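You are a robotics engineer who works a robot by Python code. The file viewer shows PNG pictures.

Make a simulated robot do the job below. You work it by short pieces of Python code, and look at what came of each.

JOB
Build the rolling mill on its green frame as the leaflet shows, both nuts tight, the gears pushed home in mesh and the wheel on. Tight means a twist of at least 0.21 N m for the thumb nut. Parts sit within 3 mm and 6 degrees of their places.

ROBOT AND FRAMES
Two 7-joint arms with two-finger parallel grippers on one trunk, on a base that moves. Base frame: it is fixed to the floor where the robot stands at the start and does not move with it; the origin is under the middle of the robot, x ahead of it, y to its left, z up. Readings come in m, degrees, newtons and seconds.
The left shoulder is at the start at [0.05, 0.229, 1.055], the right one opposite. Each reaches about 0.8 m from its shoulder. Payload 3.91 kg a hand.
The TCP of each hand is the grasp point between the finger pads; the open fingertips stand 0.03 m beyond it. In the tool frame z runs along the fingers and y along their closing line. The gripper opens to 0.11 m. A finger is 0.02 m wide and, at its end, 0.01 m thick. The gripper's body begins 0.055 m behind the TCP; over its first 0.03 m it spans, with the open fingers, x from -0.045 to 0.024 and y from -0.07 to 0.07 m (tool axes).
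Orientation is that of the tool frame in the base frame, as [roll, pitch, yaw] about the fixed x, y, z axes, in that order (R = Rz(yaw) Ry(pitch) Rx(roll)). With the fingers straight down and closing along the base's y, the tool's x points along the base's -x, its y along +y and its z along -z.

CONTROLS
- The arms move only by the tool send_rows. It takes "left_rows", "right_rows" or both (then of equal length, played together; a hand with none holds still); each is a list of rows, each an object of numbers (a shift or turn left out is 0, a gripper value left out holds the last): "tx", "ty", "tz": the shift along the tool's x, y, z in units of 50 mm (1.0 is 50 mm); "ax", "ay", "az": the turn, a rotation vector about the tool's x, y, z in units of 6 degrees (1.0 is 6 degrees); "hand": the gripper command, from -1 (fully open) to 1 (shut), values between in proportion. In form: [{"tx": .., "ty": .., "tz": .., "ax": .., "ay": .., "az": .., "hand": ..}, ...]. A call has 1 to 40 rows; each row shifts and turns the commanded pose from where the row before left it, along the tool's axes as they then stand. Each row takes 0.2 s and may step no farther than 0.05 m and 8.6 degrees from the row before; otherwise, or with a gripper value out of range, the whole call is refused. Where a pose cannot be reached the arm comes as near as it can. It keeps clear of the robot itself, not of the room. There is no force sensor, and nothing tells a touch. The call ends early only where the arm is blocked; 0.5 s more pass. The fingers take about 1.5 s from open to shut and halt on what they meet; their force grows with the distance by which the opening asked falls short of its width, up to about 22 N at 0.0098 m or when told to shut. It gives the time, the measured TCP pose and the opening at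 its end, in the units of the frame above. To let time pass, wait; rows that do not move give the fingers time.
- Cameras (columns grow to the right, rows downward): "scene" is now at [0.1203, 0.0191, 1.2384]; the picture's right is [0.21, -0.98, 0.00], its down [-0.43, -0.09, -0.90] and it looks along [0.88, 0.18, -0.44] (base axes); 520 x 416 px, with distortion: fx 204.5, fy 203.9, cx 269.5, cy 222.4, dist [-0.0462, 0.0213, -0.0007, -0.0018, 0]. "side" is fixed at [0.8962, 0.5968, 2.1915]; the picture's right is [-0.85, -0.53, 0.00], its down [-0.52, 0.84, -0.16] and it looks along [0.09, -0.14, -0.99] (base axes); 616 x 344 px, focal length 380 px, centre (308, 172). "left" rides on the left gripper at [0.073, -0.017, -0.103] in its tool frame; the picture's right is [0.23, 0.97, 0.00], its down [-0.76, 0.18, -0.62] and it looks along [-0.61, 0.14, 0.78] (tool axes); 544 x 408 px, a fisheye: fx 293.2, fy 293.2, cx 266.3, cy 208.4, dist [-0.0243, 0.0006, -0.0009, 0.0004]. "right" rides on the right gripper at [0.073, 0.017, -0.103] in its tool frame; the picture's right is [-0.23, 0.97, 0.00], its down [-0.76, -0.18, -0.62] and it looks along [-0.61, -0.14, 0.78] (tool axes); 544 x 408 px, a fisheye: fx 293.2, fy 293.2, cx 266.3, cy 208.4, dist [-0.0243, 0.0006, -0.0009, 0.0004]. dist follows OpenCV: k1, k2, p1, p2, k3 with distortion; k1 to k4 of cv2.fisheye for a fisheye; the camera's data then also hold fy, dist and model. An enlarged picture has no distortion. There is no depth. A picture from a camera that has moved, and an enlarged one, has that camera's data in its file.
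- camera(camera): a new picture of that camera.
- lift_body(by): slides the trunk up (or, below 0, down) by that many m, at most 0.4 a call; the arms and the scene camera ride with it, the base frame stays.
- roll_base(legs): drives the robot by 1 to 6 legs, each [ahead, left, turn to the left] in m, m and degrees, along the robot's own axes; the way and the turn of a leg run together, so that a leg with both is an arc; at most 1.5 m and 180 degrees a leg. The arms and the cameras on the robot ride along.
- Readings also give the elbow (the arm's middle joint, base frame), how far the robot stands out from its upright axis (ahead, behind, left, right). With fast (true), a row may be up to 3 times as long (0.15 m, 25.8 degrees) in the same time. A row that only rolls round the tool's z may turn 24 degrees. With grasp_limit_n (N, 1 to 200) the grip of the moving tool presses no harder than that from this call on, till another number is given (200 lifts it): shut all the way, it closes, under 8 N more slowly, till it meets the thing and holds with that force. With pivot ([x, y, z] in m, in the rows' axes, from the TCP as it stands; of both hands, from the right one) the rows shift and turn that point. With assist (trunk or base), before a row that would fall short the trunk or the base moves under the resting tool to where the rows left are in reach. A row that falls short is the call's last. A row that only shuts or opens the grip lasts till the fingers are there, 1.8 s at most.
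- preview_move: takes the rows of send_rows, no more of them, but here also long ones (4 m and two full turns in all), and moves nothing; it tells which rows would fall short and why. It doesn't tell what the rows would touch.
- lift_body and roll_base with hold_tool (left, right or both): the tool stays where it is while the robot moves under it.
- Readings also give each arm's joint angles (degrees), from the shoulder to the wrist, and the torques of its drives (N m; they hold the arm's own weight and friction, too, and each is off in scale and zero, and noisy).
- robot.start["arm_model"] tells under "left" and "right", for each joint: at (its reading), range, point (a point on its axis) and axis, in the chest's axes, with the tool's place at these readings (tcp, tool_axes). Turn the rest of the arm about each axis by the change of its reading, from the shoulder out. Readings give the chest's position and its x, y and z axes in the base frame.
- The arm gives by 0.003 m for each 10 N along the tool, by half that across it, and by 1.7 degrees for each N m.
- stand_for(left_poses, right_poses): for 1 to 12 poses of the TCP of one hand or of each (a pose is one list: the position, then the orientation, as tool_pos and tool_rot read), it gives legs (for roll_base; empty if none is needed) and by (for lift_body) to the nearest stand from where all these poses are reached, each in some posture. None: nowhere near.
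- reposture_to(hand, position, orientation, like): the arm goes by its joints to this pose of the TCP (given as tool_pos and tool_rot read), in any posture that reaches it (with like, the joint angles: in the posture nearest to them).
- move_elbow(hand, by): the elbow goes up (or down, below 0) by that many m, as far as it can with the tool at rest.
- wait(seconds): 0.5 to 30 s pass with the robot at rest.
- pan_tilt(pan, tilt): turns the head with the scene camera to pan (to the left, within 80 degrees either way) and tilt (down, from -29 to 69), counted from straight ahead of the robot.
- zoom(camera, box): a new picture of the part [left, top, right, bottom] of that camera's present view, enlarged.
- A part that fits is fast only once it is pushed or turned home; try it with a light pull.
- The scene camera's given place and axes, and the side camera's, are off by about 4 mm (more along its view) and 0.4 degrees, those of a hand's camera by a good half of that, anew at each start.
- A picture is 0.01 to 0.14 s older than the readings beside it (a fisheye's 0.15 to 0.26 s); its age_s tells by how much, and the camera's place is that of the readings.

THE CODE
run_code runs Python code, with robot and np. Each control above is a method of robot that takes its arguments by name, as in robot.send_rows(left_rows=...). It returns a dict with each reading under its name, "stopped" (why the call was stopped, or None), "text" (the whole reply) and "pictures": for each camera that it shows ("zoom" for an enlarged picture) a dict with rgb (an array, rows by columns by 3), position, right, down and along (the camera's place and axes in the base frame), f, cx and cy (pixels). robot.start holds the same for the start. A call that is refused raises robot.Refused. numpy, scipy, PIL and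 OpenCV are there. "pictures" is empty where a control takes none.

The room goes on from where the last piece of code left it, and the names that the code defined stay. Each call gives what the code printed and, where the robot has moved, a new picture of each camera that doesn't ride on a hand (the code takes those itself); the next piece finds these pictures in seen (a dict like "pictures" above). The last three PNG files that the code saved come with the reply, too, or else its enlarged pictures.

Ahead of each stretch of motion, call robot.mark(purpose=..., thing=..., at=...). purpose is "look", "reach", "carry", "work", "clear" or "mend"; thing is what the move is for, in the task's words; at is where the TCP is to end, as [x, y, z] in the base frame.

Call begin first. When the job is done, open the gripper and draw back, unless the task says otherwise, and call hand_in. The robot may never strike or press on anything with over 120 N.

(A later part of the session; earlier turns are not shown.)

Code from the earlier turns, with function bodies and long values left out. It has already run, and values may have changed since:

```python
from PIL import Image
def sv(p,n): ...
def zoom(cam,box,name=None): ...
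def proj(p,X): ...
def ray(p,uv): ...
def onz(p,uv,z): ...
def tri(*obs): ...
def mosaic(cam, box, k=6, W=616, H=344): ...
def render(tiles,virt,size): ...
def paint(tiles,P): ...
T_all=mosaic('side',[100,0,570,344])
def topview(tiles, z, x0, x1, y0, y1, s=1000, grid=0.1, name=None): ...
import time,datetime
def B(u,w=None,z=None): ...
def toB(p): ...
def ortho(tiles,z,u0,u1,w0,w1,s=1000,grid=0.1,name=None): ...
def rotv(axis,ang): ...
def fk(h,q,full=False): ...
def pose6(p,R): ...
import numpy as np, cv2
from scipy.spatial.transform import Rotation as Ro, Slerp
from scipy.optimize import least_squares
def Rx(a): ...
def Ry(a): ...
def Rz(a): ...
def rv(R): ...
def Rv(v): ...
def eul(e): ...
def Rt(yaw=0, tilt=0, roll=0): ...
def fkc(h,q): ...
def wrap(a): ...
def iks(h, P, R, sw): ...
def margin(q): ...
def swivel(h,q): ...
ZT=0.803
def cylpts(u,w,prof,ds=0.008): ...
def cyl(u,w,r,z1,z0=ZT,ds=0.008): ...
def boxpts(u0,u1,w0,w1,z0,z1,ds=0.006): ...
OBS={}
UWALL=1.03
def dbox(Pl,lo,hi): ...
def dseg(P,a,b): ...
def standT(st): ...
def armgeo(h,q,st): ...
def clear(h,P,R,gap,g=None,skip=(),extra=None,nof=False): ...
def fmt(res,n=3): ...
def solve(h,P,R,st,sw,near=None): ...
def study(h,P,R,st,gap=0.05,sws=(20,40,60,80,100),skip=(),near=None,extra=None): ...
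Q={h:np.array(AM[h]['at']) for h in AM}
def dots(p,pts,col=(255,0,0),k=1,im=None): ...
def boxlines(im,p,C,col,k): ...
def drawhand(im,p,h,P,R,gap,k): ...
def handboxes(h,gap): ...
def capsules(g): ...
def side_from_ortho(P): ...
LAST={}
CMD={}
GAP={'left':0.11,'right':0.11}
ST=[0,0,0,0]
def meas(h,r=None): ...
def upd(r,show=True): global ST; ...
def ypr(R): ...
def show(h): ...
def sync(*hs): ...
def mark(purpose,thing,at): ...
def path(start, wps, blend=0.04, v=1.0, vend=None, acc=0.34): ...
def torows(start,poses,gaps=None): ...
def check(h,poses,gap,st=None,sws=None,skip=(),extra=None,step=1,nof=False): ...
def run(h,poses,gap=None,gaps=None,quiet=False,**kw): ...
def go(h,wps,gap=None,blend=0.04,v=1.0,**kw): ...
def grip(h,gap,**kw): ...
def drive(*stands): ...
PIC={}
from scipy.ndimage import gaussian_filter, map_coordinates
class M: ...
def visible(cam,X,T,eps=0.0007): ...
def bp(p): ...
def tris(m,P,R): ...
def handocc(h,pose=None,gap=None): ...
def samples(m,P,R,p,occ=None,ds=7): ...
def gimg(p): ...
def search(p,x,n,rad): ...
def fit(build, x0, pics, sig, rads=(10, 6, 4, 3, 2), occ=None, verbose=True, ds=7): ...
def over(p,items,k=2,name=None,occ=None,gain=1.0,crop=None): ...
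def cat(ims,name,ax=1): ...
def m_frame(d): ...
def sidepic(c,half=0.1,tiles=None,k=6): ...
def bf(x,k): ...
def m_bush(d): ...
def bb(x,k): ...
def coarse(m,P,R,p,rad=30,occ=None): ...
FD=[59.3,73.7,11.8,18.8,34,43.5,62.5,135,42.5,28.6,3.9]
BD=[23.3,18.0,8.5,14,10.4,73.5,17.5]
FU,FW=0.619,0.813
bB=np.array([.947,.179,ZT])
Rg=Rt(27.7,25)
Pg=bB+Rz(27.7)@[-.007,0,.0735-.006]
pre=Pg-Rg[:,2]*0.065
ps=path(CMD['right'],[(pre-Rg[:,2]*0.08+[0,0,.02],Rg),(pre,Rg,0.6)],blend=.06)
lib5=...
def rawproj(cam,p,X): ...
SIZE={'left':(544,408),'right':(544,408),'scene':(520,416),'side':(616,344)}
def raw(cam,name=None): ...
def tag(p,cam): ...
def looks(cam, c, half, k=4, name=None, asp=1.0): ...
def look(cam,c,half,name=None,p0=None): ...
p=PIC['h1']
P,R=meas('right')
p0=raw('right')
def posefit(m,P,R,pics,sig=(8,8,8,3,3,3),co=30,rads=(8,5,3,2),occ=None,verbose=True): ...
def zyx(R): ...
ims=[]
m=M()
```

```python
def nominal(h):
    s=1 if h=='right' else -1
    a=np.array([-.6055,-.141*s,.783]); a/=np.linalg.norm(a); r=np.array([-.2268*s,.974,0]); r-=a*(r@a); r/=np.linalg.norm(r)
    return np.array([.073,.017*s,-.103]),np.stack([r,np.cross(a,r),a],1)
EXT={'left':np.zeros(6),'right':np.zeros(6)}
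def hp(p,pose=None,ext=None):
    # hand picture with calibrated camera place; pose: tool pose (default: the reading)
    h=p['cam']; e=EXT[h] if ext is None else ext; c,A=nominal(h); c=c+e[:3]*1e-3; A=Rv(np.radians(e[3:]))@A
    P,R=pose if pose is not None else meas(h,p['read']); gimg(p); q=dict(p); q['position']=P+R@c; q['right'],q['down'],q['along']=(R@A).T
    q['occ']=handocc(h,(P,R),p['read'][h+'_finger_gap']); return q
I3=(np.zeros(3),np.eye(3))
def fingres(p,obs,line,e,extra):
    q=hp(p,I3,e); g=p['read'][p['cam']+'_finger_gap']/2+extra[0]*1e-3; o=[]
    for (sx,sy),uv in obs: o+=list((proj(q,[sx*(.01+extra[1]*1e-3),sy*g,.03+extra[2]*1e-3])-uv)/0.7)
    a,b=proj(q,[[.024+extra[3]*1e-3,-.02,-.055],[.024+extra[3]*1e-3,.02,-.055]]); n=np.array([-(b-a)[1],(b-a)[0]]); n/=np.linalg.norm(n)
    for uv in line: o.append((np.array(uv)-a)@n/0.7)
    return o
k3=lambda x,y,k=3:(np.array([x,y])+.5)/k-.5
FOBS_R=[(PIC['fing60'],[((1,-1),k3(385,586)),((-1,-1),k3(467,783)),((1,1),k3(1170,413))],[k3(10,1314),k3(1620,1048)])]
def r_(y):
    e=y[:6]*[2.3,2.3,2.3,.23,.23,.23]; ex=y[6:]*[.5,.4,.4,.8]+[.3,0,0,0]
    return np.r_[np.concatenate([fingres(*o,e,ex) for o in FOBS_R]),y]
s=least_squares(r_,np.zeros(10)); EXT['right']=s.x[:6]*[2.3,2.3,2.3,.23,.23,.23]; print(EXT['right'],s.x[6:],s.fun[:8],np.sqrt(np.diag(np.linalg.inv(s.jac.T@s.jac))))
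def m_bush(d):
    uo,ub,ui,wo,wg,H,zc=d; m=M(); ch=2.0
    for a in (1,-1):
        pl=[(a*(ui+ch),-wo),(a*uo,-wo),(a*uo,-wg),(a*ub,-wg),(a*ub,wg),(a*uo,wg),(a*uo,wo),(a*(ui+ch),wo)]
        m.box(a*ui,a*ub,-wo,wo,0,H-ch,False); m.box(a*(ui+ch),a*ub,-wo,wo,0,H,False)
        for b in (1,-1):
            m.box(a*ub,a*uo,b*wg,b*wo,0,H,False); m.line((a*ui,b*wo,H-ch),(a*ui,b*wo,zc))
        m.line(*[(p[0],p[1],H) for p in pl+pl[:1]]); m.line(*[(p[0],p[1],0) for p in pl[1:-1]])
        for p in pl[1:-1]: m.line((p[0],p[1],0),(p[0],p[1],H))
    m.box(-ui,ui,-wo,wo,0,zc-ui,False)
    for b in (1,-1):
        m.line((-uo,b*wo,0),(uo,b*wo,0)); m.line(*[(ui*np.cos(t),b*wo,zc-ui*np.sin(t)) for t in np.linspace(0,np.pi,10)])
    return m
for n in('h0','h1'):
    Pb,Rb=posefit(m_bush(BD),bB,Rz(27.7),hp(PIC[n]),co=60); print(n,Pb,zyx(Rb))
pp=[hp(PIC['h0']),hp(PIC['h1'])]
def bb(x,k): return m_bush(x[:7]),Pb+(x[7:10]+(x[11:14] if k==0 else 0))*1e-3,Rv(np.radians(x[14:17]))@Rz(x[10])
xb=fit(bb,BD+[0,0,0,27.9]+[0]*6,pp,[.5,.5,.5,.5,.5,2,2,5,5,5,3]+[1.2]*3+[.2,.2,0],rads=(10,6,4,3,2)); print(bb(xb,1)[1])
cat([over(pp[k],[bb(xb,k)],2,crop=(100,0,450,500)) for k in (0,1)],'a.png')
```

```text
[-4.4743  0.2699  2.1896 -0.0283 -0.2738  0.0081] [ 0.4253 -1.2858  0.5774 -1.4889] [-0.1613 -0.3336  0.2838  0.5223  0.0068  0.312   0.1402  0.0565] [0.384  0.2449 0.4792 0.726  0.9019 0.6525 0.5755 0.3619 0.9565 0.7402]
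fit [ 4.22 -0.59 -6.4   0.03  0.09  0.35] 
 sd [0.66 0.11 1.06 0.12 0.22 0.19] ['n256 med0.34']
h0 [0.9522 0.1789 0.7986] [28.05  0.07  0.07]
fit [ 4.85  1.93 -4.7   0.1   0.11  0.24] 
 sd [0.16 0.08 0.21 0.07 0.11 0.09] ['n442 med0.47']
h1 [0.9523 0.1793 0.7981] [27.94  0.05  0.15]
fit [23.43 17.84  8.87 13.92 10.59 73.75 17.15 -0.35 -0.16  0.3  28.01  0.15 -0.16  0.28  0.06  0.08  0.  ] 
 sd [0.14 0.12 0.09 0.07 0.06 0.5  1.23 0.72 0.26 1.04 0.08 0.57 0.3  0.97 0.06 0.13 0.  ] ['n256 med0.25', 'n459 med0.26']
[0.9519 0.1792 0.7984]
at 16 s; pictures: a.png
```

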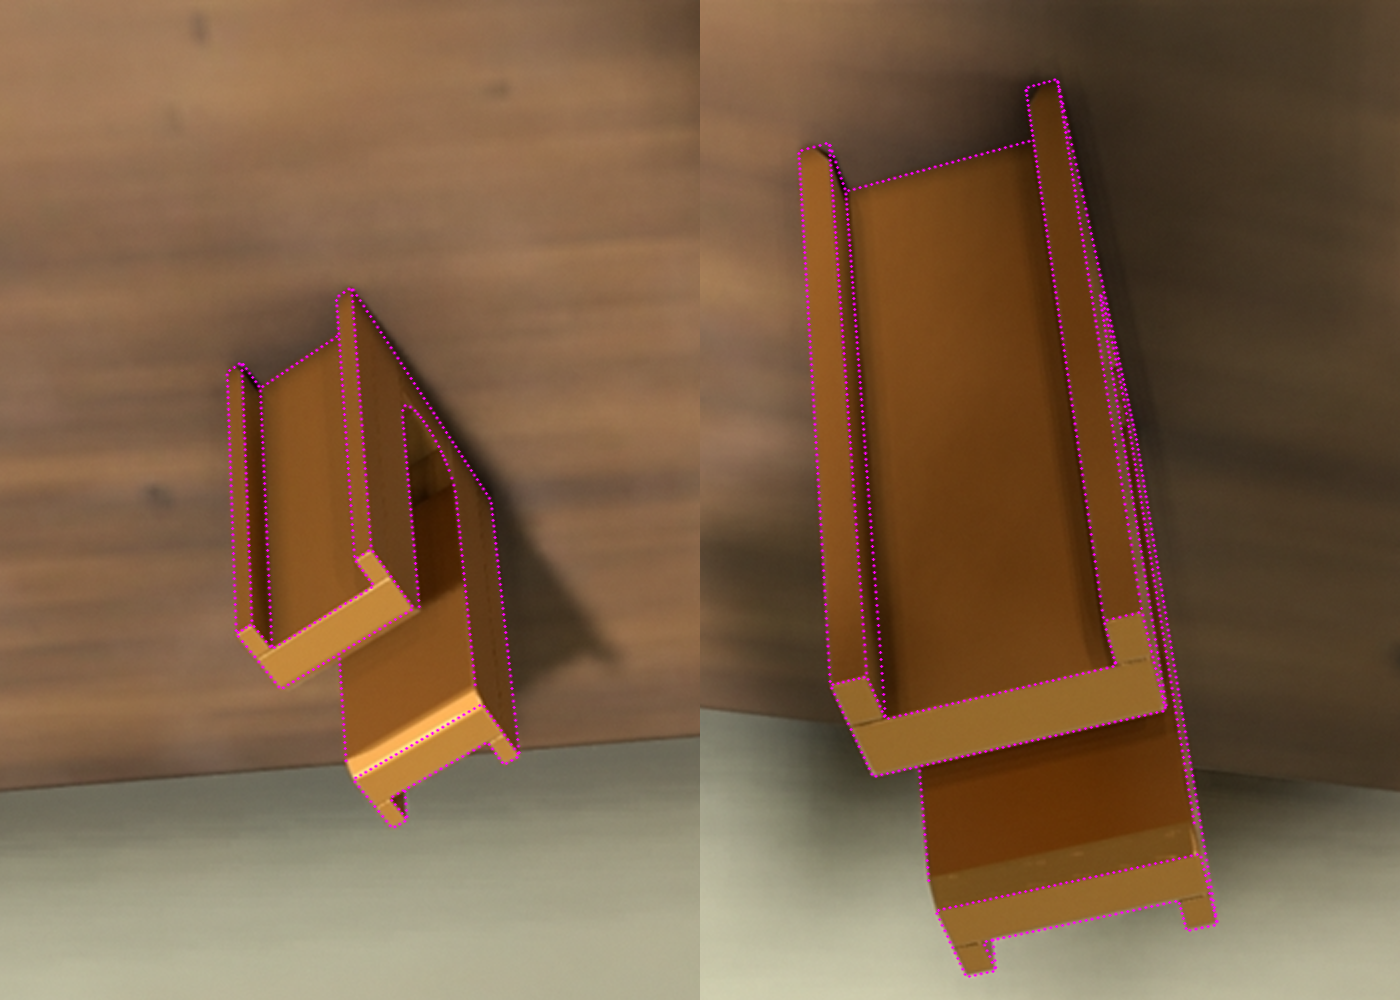

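```python
BD=[23.4,17.85,8.8,13.95,10.55,73.8,17.2]; MB=m_bush(BD)
dz=0.799-ZT
for n in OBS: OBS[n]=OBS[n]+[0.002,0.002,dz*0.5]
ZT=0.799
def hc(p): return hp(p,p['cmd'][p['cam']])
Pb,Rb=posefit(MB,np.array([.9525,.1793,.798]),Rz(28),hc(PIC['h1']),co=30); print(Pb,zyx(Rb))
yaw=zyx(Rb)[0]; Rg=Rt(yaw,25); Pg=Pb+Rz(yaw)@[-.007,0,.0738-.006]
mark('reach','bronze bush',Pg)
go('right',[(Pg,Rg)],gap=0.045,v=0.5)
PIC['h2']=look('right',Pb+[0,0,.04],0.055)
P2,R2=posefit(MB,Pb,Rb,hc(PIC['h2']),co=20); print(P2,zyx(R2)); over(hc(PIC['h2']),[(MB,P2,R2)],2,'a.png');
```

```text
fit [ 0.01 -0.17 -0.64 -0.14  0.31  0.07] 
 sd [0.16 0.08 0.2  0.06 0.1  0.07] ['n460 med0.27']
[0.9527 0.1789 0.7975] [28.07  0.34  0.02]
t 17.6 stand [0.2739 0.4061 1.2827 0.7   ]
right P [0.9458 0.1778 0.8643] yaw,tilt,roll [28.1 25.3  0.1] gap 0.0449 q [ 59.1  17.3 -62.2  28.8  71.  -48.8 -23.5] sw 66 | meas-cmd mm [-0.7  2.1 -1. ] deg [ 0.22 -0.22  0.07]
   torq [18.91, 1.49, 3.33, 2.76, 0.16, 0.37, 0.04]
fit [ 1.29  0.17 -1.12 -0.08  0.   -0.34] 
 sd [0.14 0.08 0.12 0.07 0.12 0.1 ] ['n440 med0.33']
[0.9546 0.1783 0.7971] [27.73  0.38 -0.05]
at 18 s; pictures: scene, side, a.png
```

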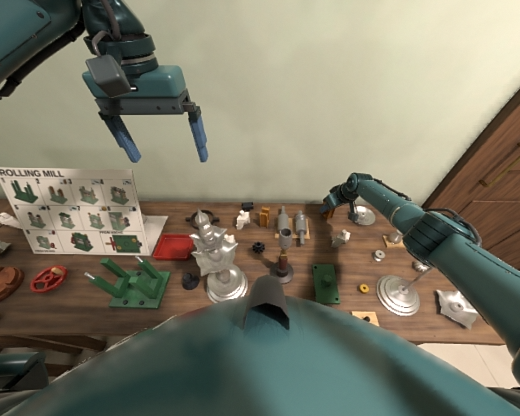

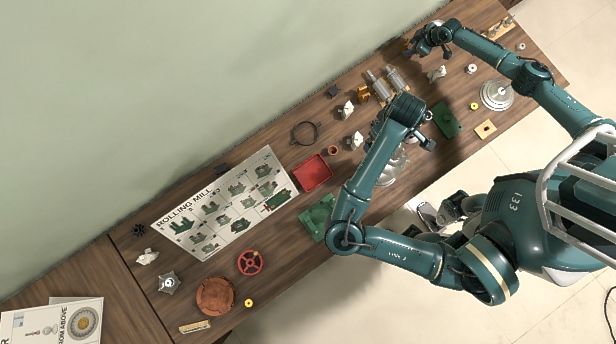

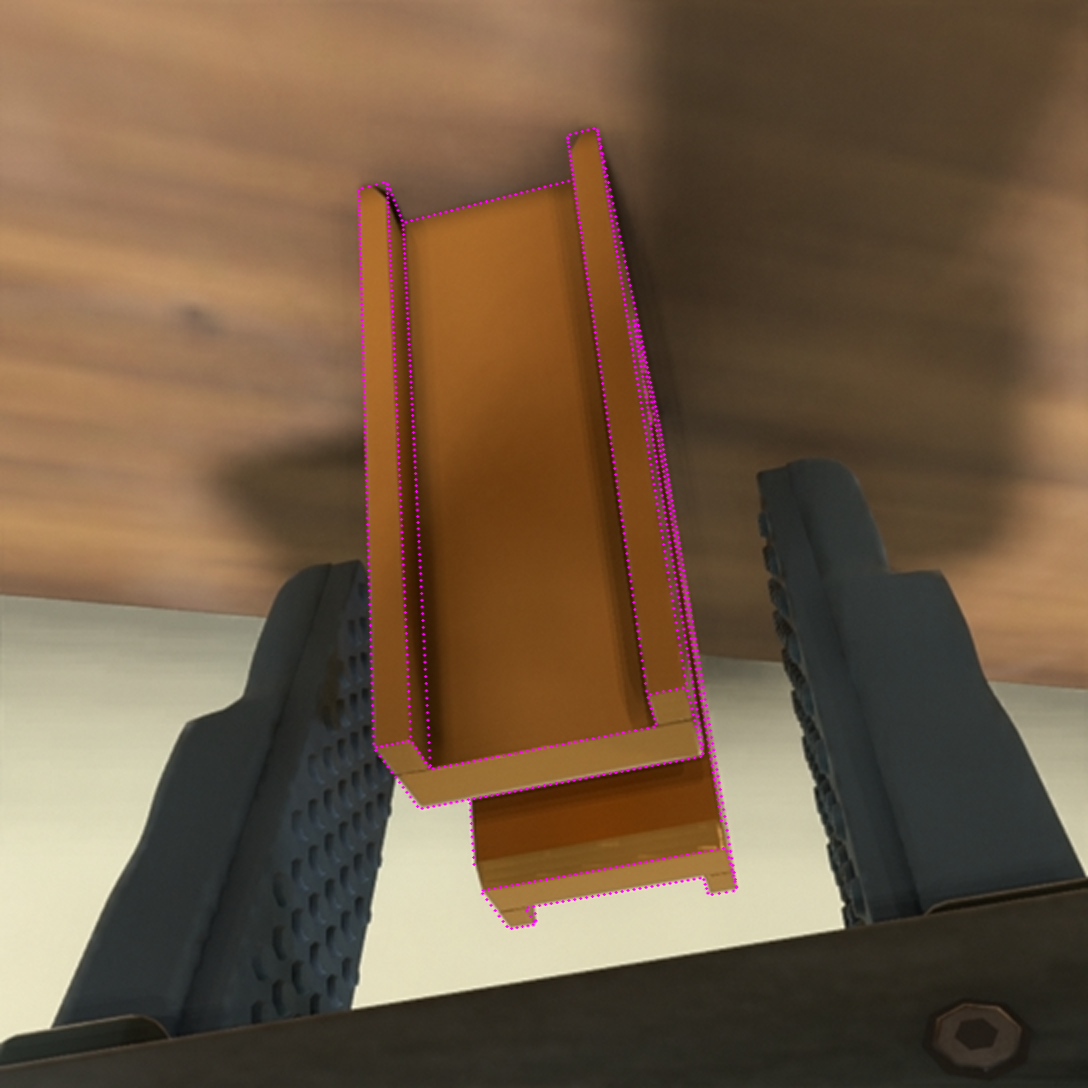

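```python
def checkdrive(stands,extra={},qs=None,st0=None):
    s=np.array(st0 or ST); worst=[]; qs=qs or Q
    for t in stands:
        t=np.array([t[0],t[1],s[2],t[2]])
        for a in np.linspace(0,1,14):
            st=s+(t-s)*a
            for h in qs:
                g=armgeo(h,qs[h],st); worst+=[(d,h[0]+':'+k,o) for d,k,o in clear(h,g['P'],g['R'],GAP[h] if GAP[h]>.03 else .04,g,extra=extra.get(h))[:20]]
        s=t
    worst.sort(); print('  drive:',fmt(worst,4))
def roll(*stands,**kw):
    s0=list(ST); old={h:meas(h) for h in CMD}; r=upd(robot.roll_base(legs=drive(*stands),**kw))
    if r['stopped']: print(r['text'])
    # carry the commanded poses along: heading from both tools, place from each tool's reading
    da=np.mean([np.degrees(rv(meas(h)[1]@old[h][1].T))[2] for h in CMD])
    for h in CMD: CMD[h]=(meas(h)[0]+0,Rz(da)@CMD[h][1]) if not kw else meas(h)
    return r
def inhand(h,P,R): return CMD[h][1].T@(P-CMD[h][0]),CMD[h][1].T@R
def held(h,rel): return CMD[h][0]+CMD[h][1]@rel[0],CMD[h][1]@rel[1]
def toolfor(P,R,rel): Rt_=R@rel[1].T; return P-Rt_@rel[0],Rt_
def bbox(m,rel):
    V=np.array(m.T).reshape(-1,3)*1e-3@rel[1].T+rel[0]; return {'part':(V.min(0),V.max(0))}
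grip('right',0)
REL=inhand('right',P2,R2)
mark('carry','bronze bush',(FU-.008,FW-.053,ZT+.111))
P,R=CMD['right']; carry=(np.array([ST[0]+.42,ST[1]-.21,1.10]),Rt(ST[3],25))
ps=path(CMD['right'],[(P+[-.005,0,.10],R,.7),(np.array([.80,.19,1.08]),Rt(10,25)),carry],blend=.07)
check('right',ps,.028,extra=bbox(MB,REL),sws=(50,70),skip=('table',))
run('right',ps)
PIC['h3']=look('right',held('right',REL)[0]+[0,0,.04],0.055)
P3,R3=posefit(MB,*held('right',REL),hc(PIC['h3']),co=20); print(REL,inhand('right',P3,R3),zyx(R3)); REL=inhand('right',P3,R3); over(hc(PIC['h3']),[(MB,P3,R3)],1,'a.png')
checkdrive([(.07,.60,0),(.12,.97,0)],{'right':bbox(MB,REL)})
```

```text
right P [0.9461 0.1774 0.8647] yaw,tilt,roll [28.1 25.3 -0. ] gap 0.0279 q [ 59.1  17.3 -62.3  28.9  70.8 -48.8 -23.4] sw 66 | meas-cmd mm [-0.4  1.7 -0.6] deg [ 0.14 -0.26  0.03]
   torq [18.23, 0.64, 3.42, 2.79, 0.35, 0.23, 0.04]
  sw 50 rows 12 margin 3 qend [  37   42  -31  131   46 -112   51] | part@0/wall 23, cam@0/stone3 45, part@0/dish 69, elbow@5/rod 70
  sw 70 rows 12 margin 13 qend [ 55  55 -53 131  57 -97  63] | part@0/wall 23, cam@0/stone3 45, part@0/dish 69, elbow@3/rod 93
t 21.3 stand [0.2751 0.4062 1.2816 0.7   ]
right P [0.692  0.1944 1.0981] yaw,tilt,roll [ 0.7 25.3  0.2] gap 0.0279 q [ 61.5  58.5 -60.8 132.   58.5 -92.7  65.8] sw 75 | meas-cmd mm [-2.  -1.7 -1.9] deg [ 0.18 -0.3   0.08]
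   torq [11.69, 2.99, 8.56, 0.86, -0.92, 0.43, -0.04]
fit [-1.66  0.17  0.85  0.16  0.16  0.31] 
 sd [0.13 0.07 0.12 0.07 0.12 0.15] ['n317 med0.23']
(array([ 0.0212, -0.0015,  0.0654]), array([[-0.9035, -0.005 , -0.4286],
       [-0.0059,  1.    ,  0.0008],
       [ 0.4285,  0.0032, -0.9035]])) (array([ 0.0213, -0.0001,  0.0633]), array([[-0.9024, -0.0012, -0.431 ],
       [-0.0004,  1.    , -0.002 ],
       [ 0.431 , -0.0016, -0.9024]])) [0.68 0.53 0.11]
  drive: r:part/lamp 27, r:part/torch 59, r:part/frame 93, r:part/stone3 171
at 21 s; pictures: scene, side, a.png
```

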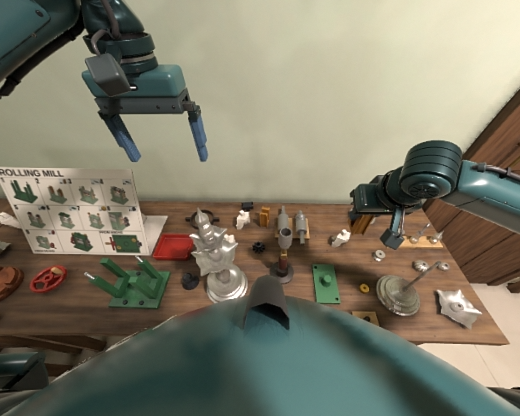

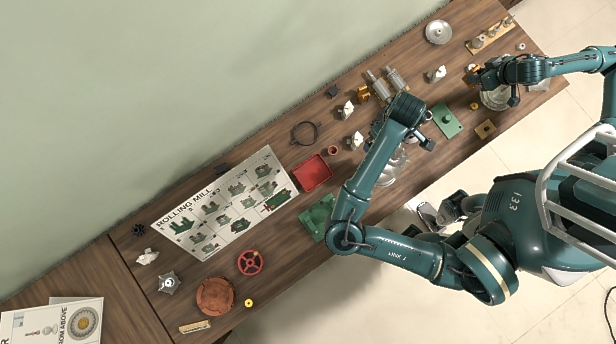

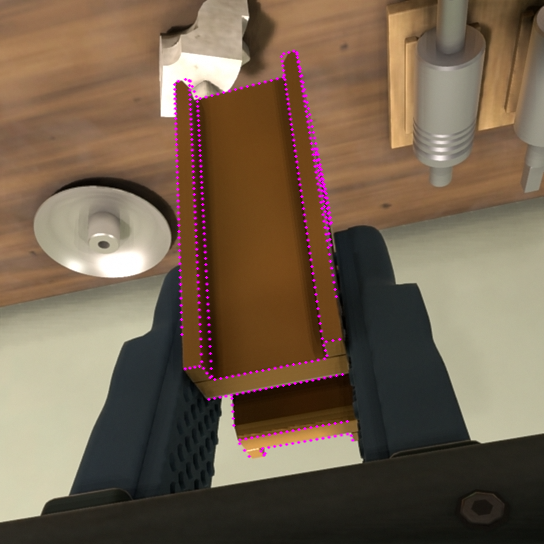

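```python
def bbox(m,rel):
    V=np.array(m.T).reshape(-1,3)*1e-3; return {'part':(V.min(0),V.max(0),rel)}
def clear(h,P,R,gap,g=None,skip=(),extra=None,nof=False):
    res=[]; bx={k:(lo,hi,I3) for k,(lo,hi) in handboxes(h,gap).items() if not(nof and k[0]=='f')}
    if extra: bx.update(extra)
    cp=capsules(g) if g is not None else {'wrist':(P-R[:,2]*.19,P-R[:,2]*.135,.044)}
    for n,pts in OBS.items():
        if n in skip: continue
        if np.linalg.norm(pts[::7]-P,axis=1).min()<0.3:
            Pl=(pts-P)@R
            for k,(lo,hi,rel) in bx.items():
                if k+'/'+n not in skip: res.append((dbox((Pl-rel[0])@rel[1] if rel is not I3 else Pl,lo,hi).min(),k,n))
        for k,(a,b,r) in cp.items(): res.append((dseg(pts[::2],a,b).min()-r,k,n))
    for k,(lo,hi,rel) in bx.items():
        C=(np.array([[x,y,z] for x in (lo[0],hi[0]) for y in (lo[1],hi[1]) for z in (lo[2],hi[2])])@rel[1].T+rel[0])@R.T+P
        if 'wall' not in skip: res.append((UWALL-C[:,0].max(),k,'wall'))
        if 'table' not in skip and k+'/table' not in skip and C[:,0].max()>0.48: res.append((C[:,2].min()-ZT,k,'table'))
    for k,(a,b,r) in cp.items():
        res.append((UWALL-max(a[0],b[0])-r,k,'wall'))
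        S_=a+np.linspace(0,1,8)[:,None]*(b-a); res.append((dbox(S_,[.485,-.25,ZT-.05],[1.02,2.2,ZT]).min()-r,k,'table'))
    res.sort(); return res
checkdrive([(.06,.60,0),(.12,.97,0)],{'right':bbox(MB,REL)})
roll((.06,.60,0),(.12,.97,0)); show('right')
MF=m_frame(FD); PFr=np.array([.621,.815,ZT])
PIC['h4']=look('right',PFr+[0,0,.07],0.12)
PIC['s4']=look('scene',PFr+[0,0,.07],0.11)
Pf,Rf=posefit(MF,PFr,Rz(-.3),hc(PIC['h4']),co=30,occ=tris(MB,*held('right',REL))); print(Pf,zyx(Rf))
cat([over(hc(PIC['h4']),[(MF,Pf,Rf)],1),over(PIC['s4'],[(MF,Pf,Rf)],2)],'a.png')
```

```text
drive: r:part/lamp 56, r:part/torch 78, r:part/frame 97, r:part/stone3 172
t 27.0 stand [ 0.1132  0.9551  1.2829 -0.1   ]
right P [0.5286 0.7395 1.0988] yaw,tilt,roll [ 0.2 25.1 -0.1] gap 0.0003 q [ 61.6  58.2 -60.9 131.9  58.4 -93.2  65.7] sw 75 | meas-cmd mm [0. 0. 0.] deg [-0.09 -0.1   0.12]
   torq [10.1, 2.99, 6.8, 0.68, -0.38, 0.26, -0.02]
fit [-0.33  0.45 -0.    0.08  0.55 -0.26] 
 sd [0.16 0.17 0.31 0.09 0.08 0.1 ] ['n443 med0.56']
[0.6215 0.8151 0.8008] [-0.56  0.55  0.08]
at 27 s; pictures: scene, side, a.png
```

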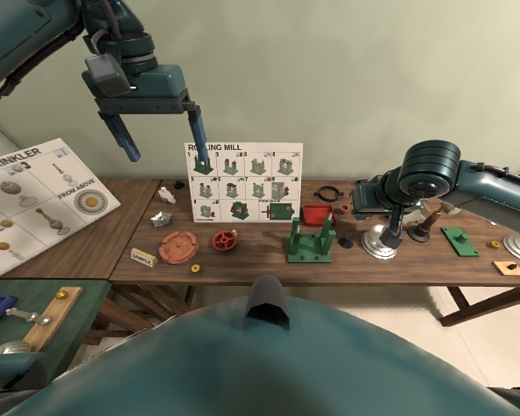

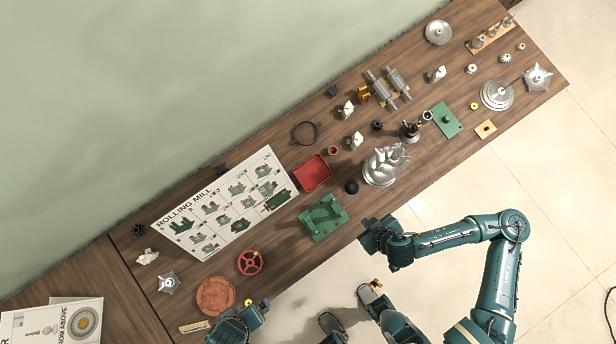

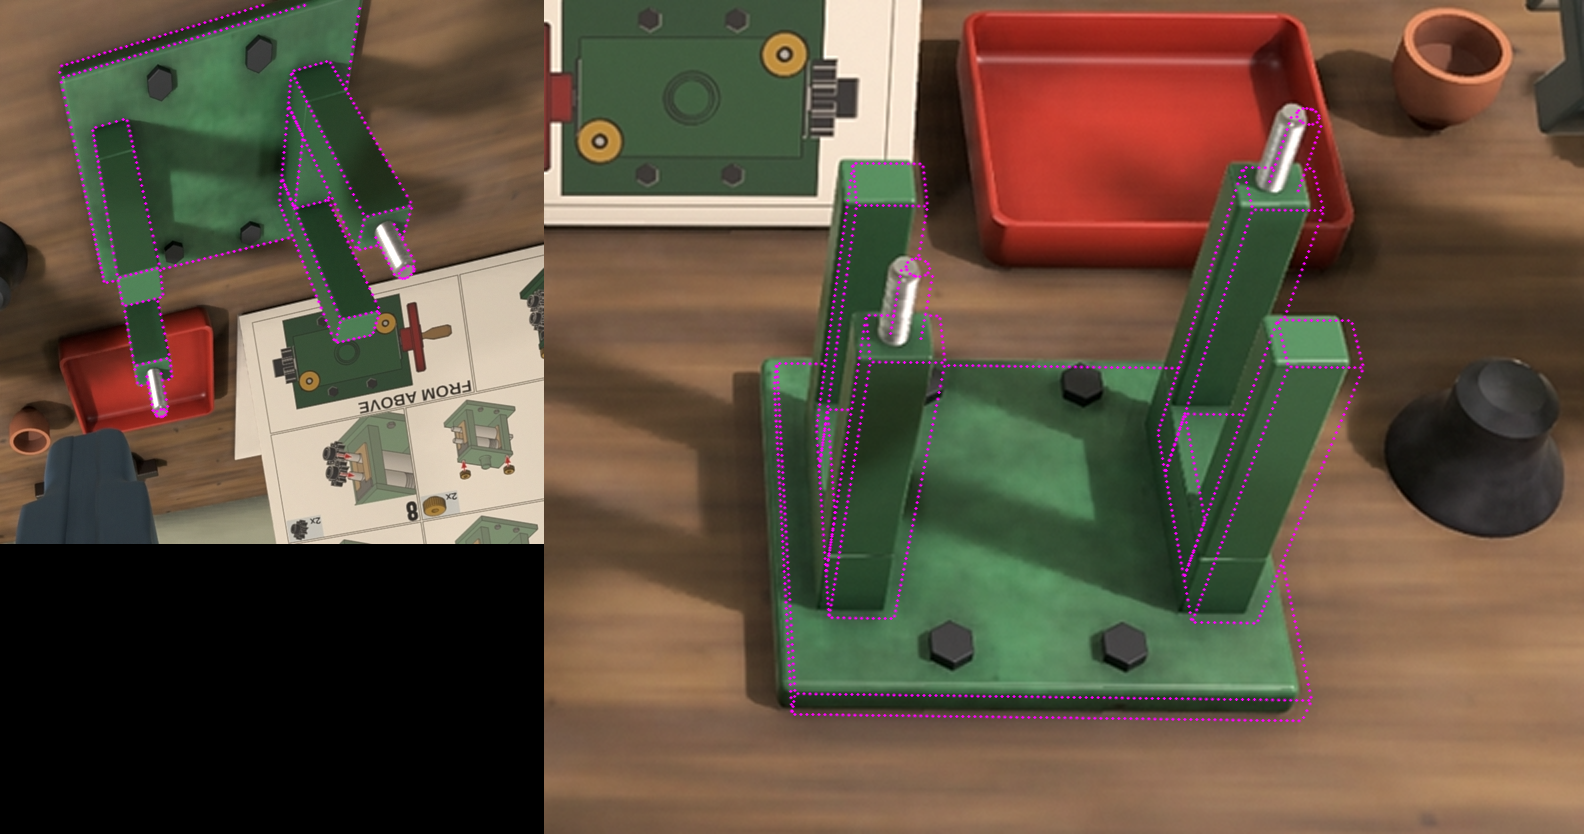

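```python
zoom('side',[320,255,423,313],'a.png'); zoom('side',[260,200,560,344],'b.png'); print(LAST['text']); raw('right','c.png');
```

```text
t: 27.0
left_tool_pos: [0.922, 0.8417, 1.2608]
left_tool_rot: [-180.0, 0.0, 157.9]
left_finger_gap: 0.1099
left_joint angles: [96.8, 39.9, -67.3, 102.9, -77.9, 114.9, -113.3]
left_joint torques: [13.0, -0.42, 5.37, -0.74, -0.01, 0.08, 0.02]
left_elbow: [0.901, 1.1119, 1.3213]
right_tool_pos: [0.7697, 0.4836, 1.0988]
right_tool_rot: [-179.9, 25.1, 157.9]
right_finger_gap: 0.0003
right_joint angles: [61.6, 58.2, -60.9, 131.9, 58.4, -93.2, 65.7]
right_joint torques: [10.1, 2.99, 6.8, 0.68, -0.38, 0.26, -0.02]
right_elbow: [0.4827, 0.3132, 1.2084]
trunk travel left (down, up): [-0.502, 0.001]
robot x, y, heading: [0.4639, 0.8426, -22.4]
stands out: [0.467, 0.295, 0.483, 0.55]
chest position: [0.4671, 0.8407, 1.2829]
chest axes: [[0.9267, -0.3757, 0.0001], [0.3757, 0.9267, 0.0005], [-0.0002, -0.0004, 1.0]]
head pan, tilt: [0.0, 49.9]
at 27 s; pictures: a.png, b.png, c.png
```

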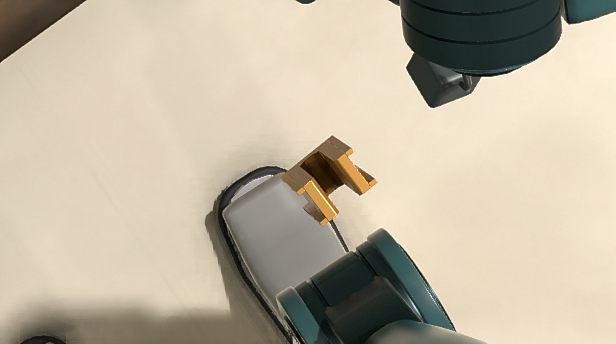

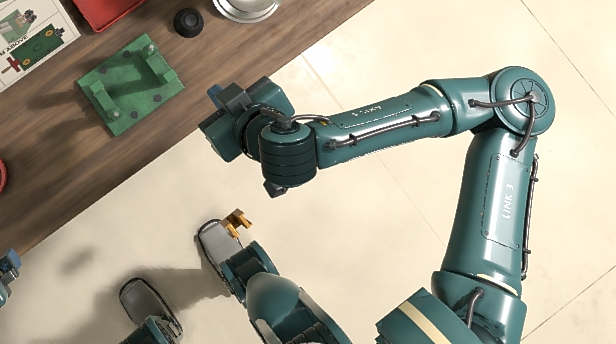

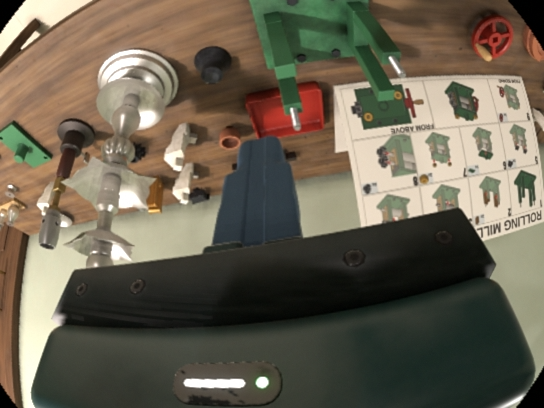

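```python
time.sleep(1.0)
Zb=bp(zoom('side',[320,255,423,313],'a.png'))
for z in (0,.3,.6,.8,1.0): print(z,onz(Zb,(330,180),z))
r=robot.camera(camera='side'); print(r['text']); sv(r['pictures']['side'],'b.png')
```

```text
0 [0.1558 0.7522 0.    ]
0.3 [0.2169 0.7713 0.3   ]
0.6 [0.2781 0.7905 0.6   ]
0.8 [0.3189 0.8033 0.8   ]
1.0 [0.3597 0.8161 1.    ]
taken
at 27 s; pictures: a.png, b.png
```

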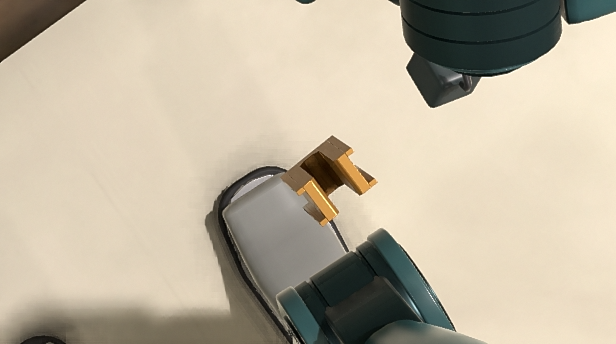

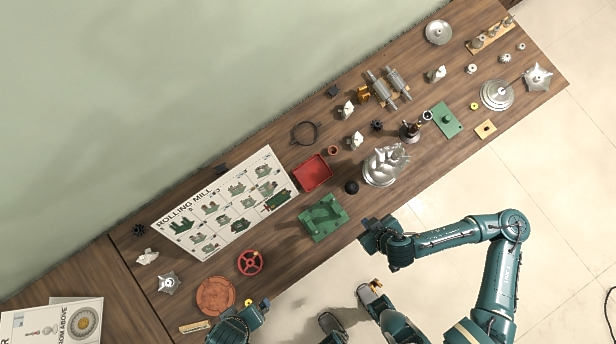

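```python
over(Zb,[],8,'a.png',crop=(250,110,410,250),gain=1.3); print(Zb['f'],Zb['cx'],Zb['cy'])
```

```text
2256.7 -68.6 -492.3
at 27 s; pictures: a.png
```

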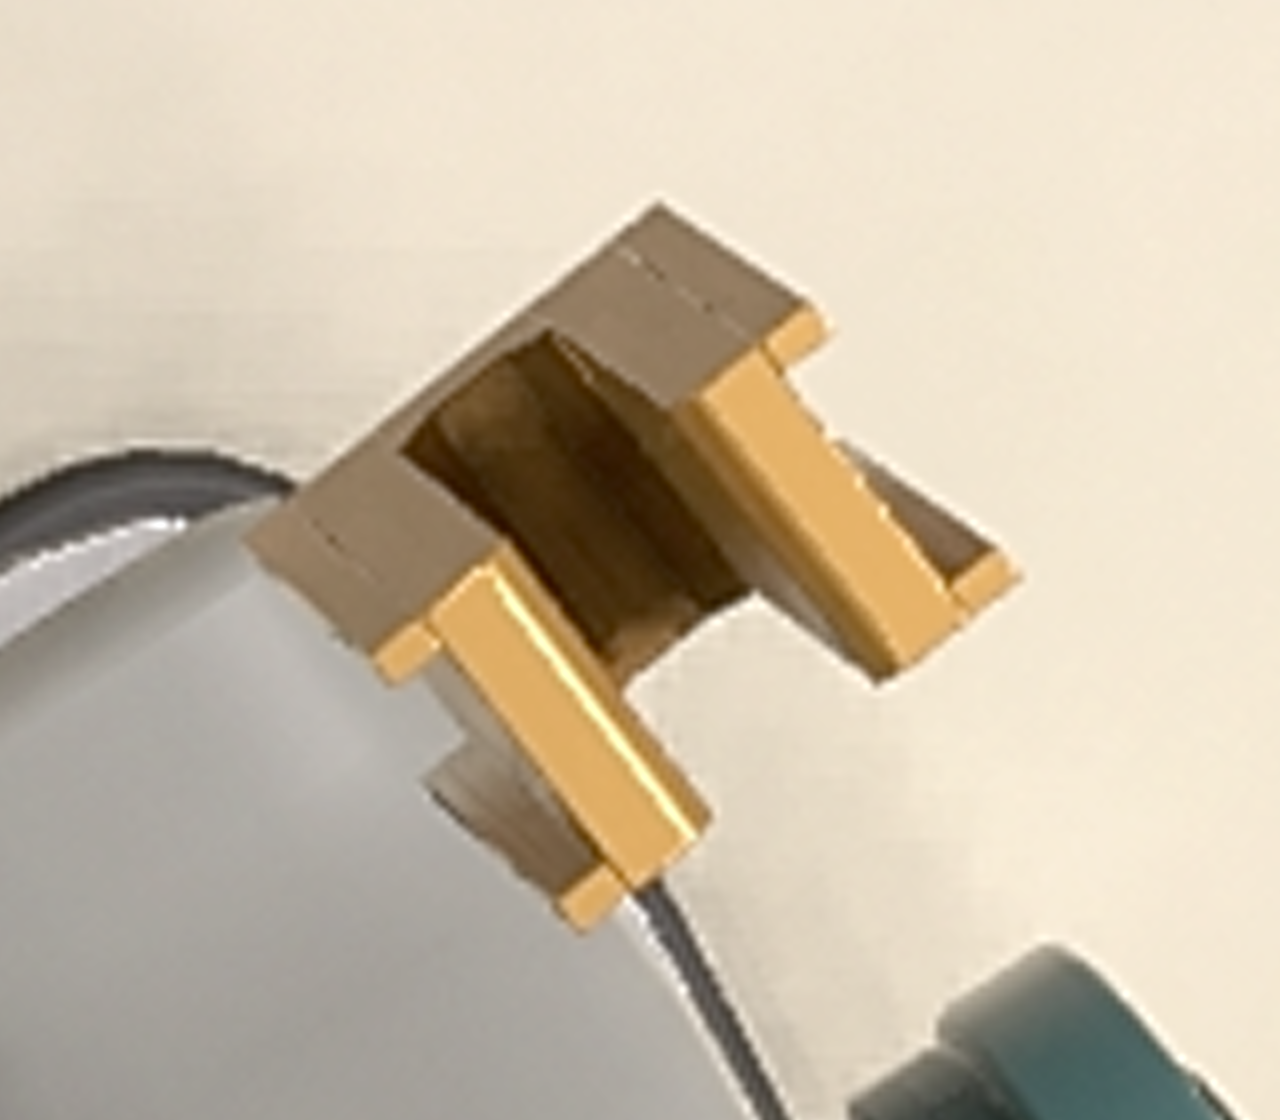

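```python
P_=onz(Zb,(318,180),0.56); Pb,Rb=posefit(MB,P_,Rz(0),Zb,sig=(30,30,100,15,15,15),co=40,rads=(12,8,5,3,2)); print(Pb,zyx(Rb))
over(Zb,[(MB,Pb,Rb)],5,'c.png',crop=(250,110,410,250))
mark('mend','bronze bush',CMD['right'][0])
upd(robot.wait(seconds=0.5)); show('right')
Zb2=bp(zoom('side',[320,255,423,313],'a.png'))
```

```text
fit [-5.61 -2.09 -8.01 -1.67  2.63  1.5 ] 
 sd [ 7.26  1.96 35.34  0.5   1.15  1.06] ['n54 med0.54']
[0.2457 0.7911 0.549 ] [ 1.46  2.65 -1.63]
t 27.5 stand [ 0.1133  0.9557  1.2829 -0.1   ]
right P [0.5288 0.74   1.0988] yaw,tilt,roll [ 0.2 25.1 -0.1] gap 0.0003 q [ 61.6  58.2 -60.9 131.9  58.4 -93.2  65.7] sw 75 | meas-cmd mm [0.1 0.5 0. ] deg [-0.09 -0.1   0.12]
   torq [10.27, 2.9, 6.73, 0.63, -0.41, 0.17, 0.01]
at 27 s; pictures: scene, side, c.png, a.png
```

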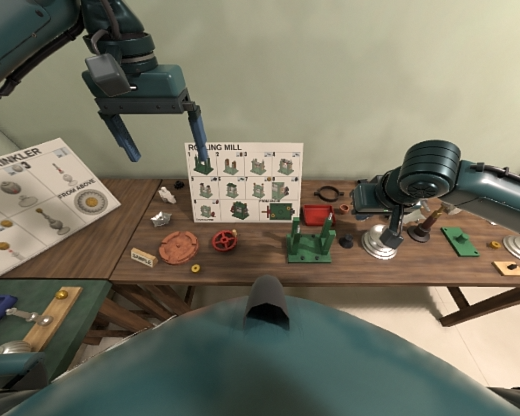

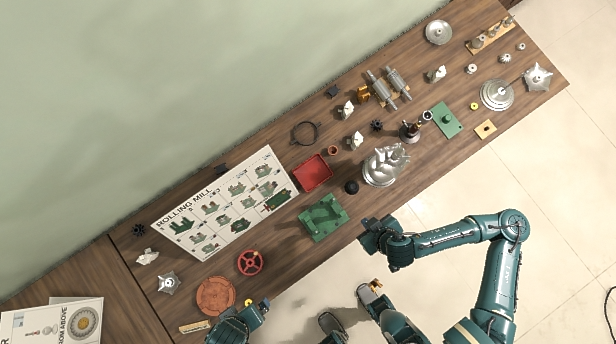

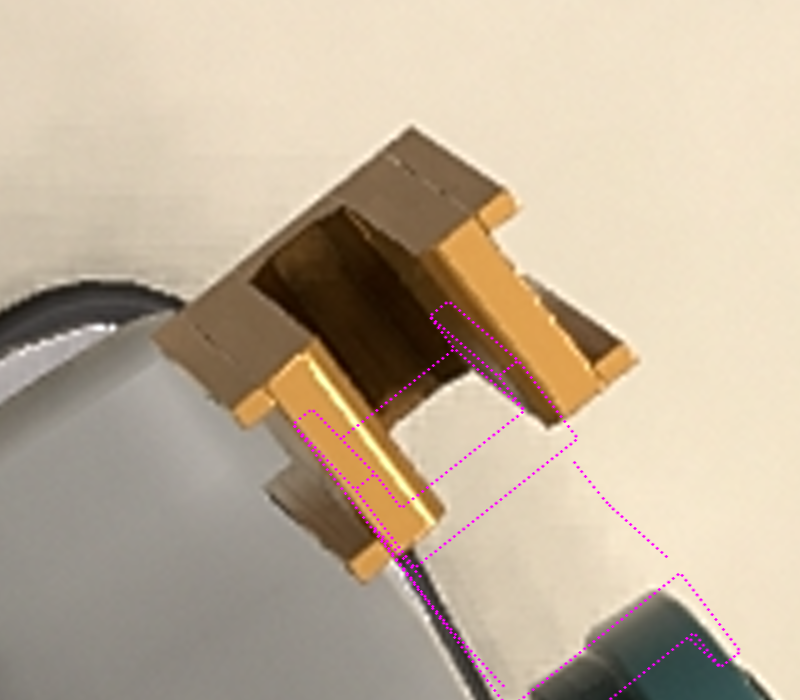

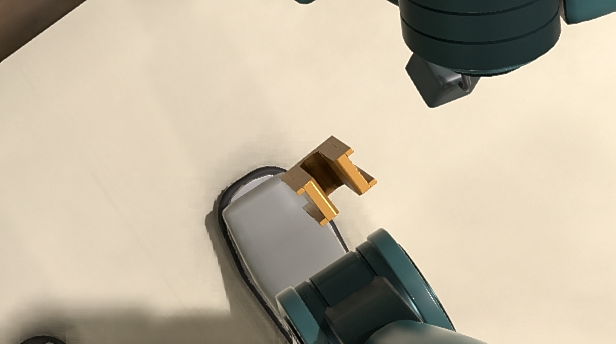

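```python
def pnp(p,X,uv,P0,R0_):
    X=np.array(X,float)*1e-3; uv=np.array(uv,float)
    s=least_squares(lambda x:(proj(p,X@(Rv(x[3:])@R0_).T+P0+x[:3])-uv).ravel(),np.zeros(6))
    print('pnp res',np.round(s.fun,1)); return P0+s.x[:3],Rv(s.x[3:])@R0_
kk=lambda x,y:(np.array([x,y])+.5)/8-.5+[250,110]
uo,ub,ui,wo,wg,H,zc=BD
# yaw 90: local +x -> left (w+), local -y -> u+
X=[(uo,-wo,H),(-uo,-wo,H),(uo,wo,H),(-uo,wo,H),(uo,-wo,0),(-uo,-wo,0)]
uv=[kk(372,660),kk(808,300),kk(580,936),kk(1022,578),kk(243,543),kk(660,202)]
Pb,Rb=pnp(Zb2,X,uv,onz(Zb2,(318,180),0.56),Rz(90)); print(Pb,zyx(Rb))
Pb,Rb=posefit(MB,Pb,Rb,Zb2,sig=(30,30,100,15,15,15),co=0,rads=(4,3,2)); print(Pb,zyx(Rb))
over(Zb2,[(MB,Pb,Rb)],6,'c.png',crop=(250,110,410,250))
zoom('side',[300,230,500,344],'a.png'); zoom('left',[100,0,444,200],'b.png');
```

```text
pnp res [-0.3 -0.2 -0.1  0.2  0.4  0.   0.  -0.  -0.1 -0.1  0.1  0.1]
[0.2808 0.792  0.5715] [92.08  0.39  0.43]
fit [ 0.9   0.78  2.68  0.54 -0.23 -0.48] 
 sd [ 2.51  0.83 13.02  0.41  0.39  0.55] ['n88 med0.20']
[0.2817 0.7928 0.5741] [91.61 -0.15  0.19]
at 27 s; pictures: c.png, a.png, b.png
```

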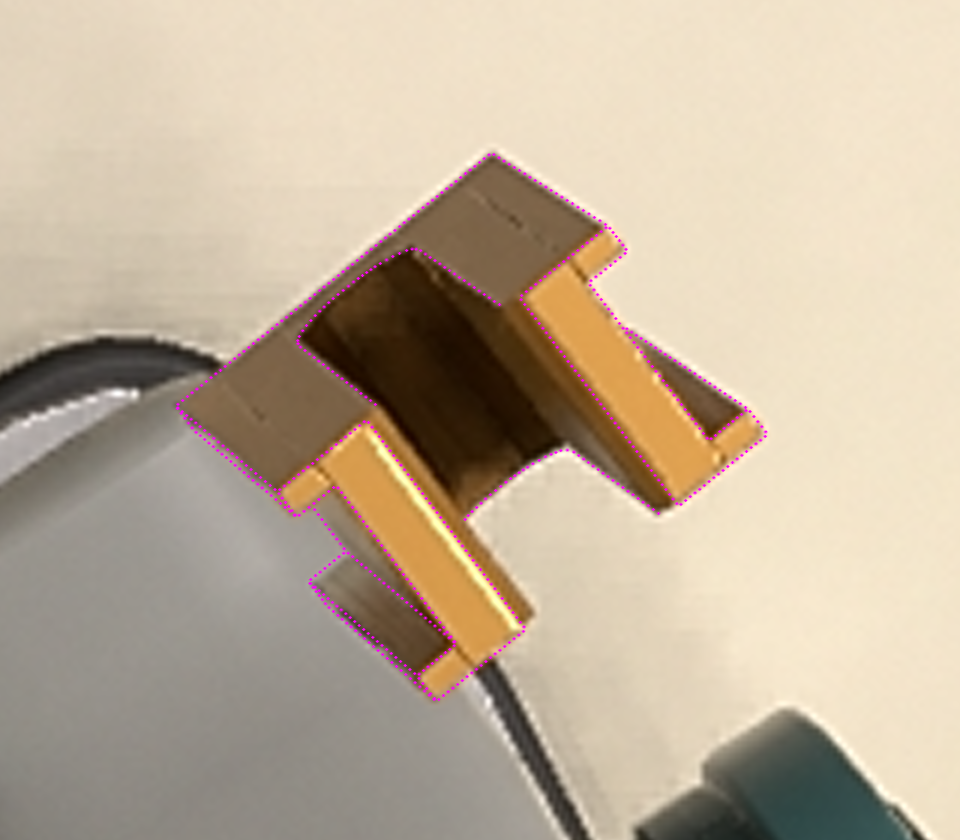

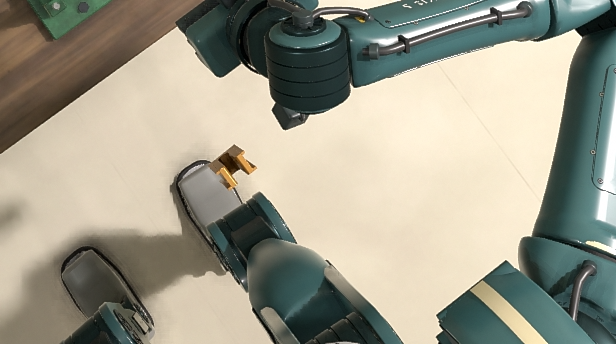

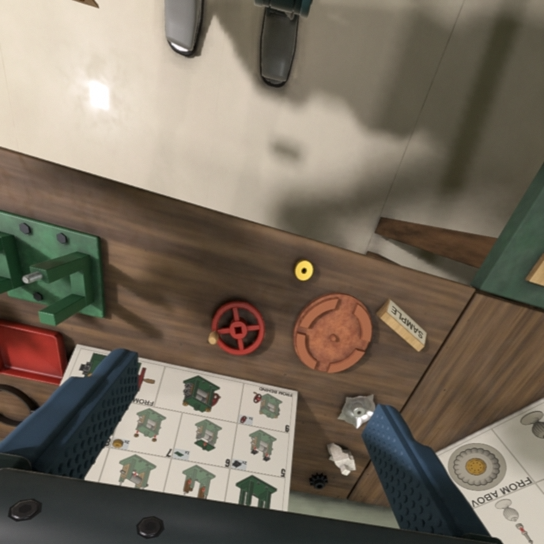

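```python
T_now=mosaic('side',[330,10,560,200])
a=ortho(T_all,0.80,0.46,1.05,-0.1,0.75,s=1100,grid=0); b=ortho(T_now,0.80,0.46,1.05,-0.1,0.75,s=1100,grid=0)
cat([a,b],'a.png')
ga=cv2.cvtColor(a,cv2.COLOR_RGB2GRAY).astype(float); gb=cv2.cvtColor(b,cv2.COLOR_RGB2GRAY).astype(float)
hpf=lambda g:(g-gaussian_filter(g,4))/(gaussian_filter(g,4)+20)
Image.fromarray(np.clip(128+300*(hpf(ga)-hpf(gb)),0,255).astype('uint8')).save('b.png')
zoom('left',[60,0,260,120],'c.png');
```

```text
at 27 s; pictures: a.png, b.png, c.png
```

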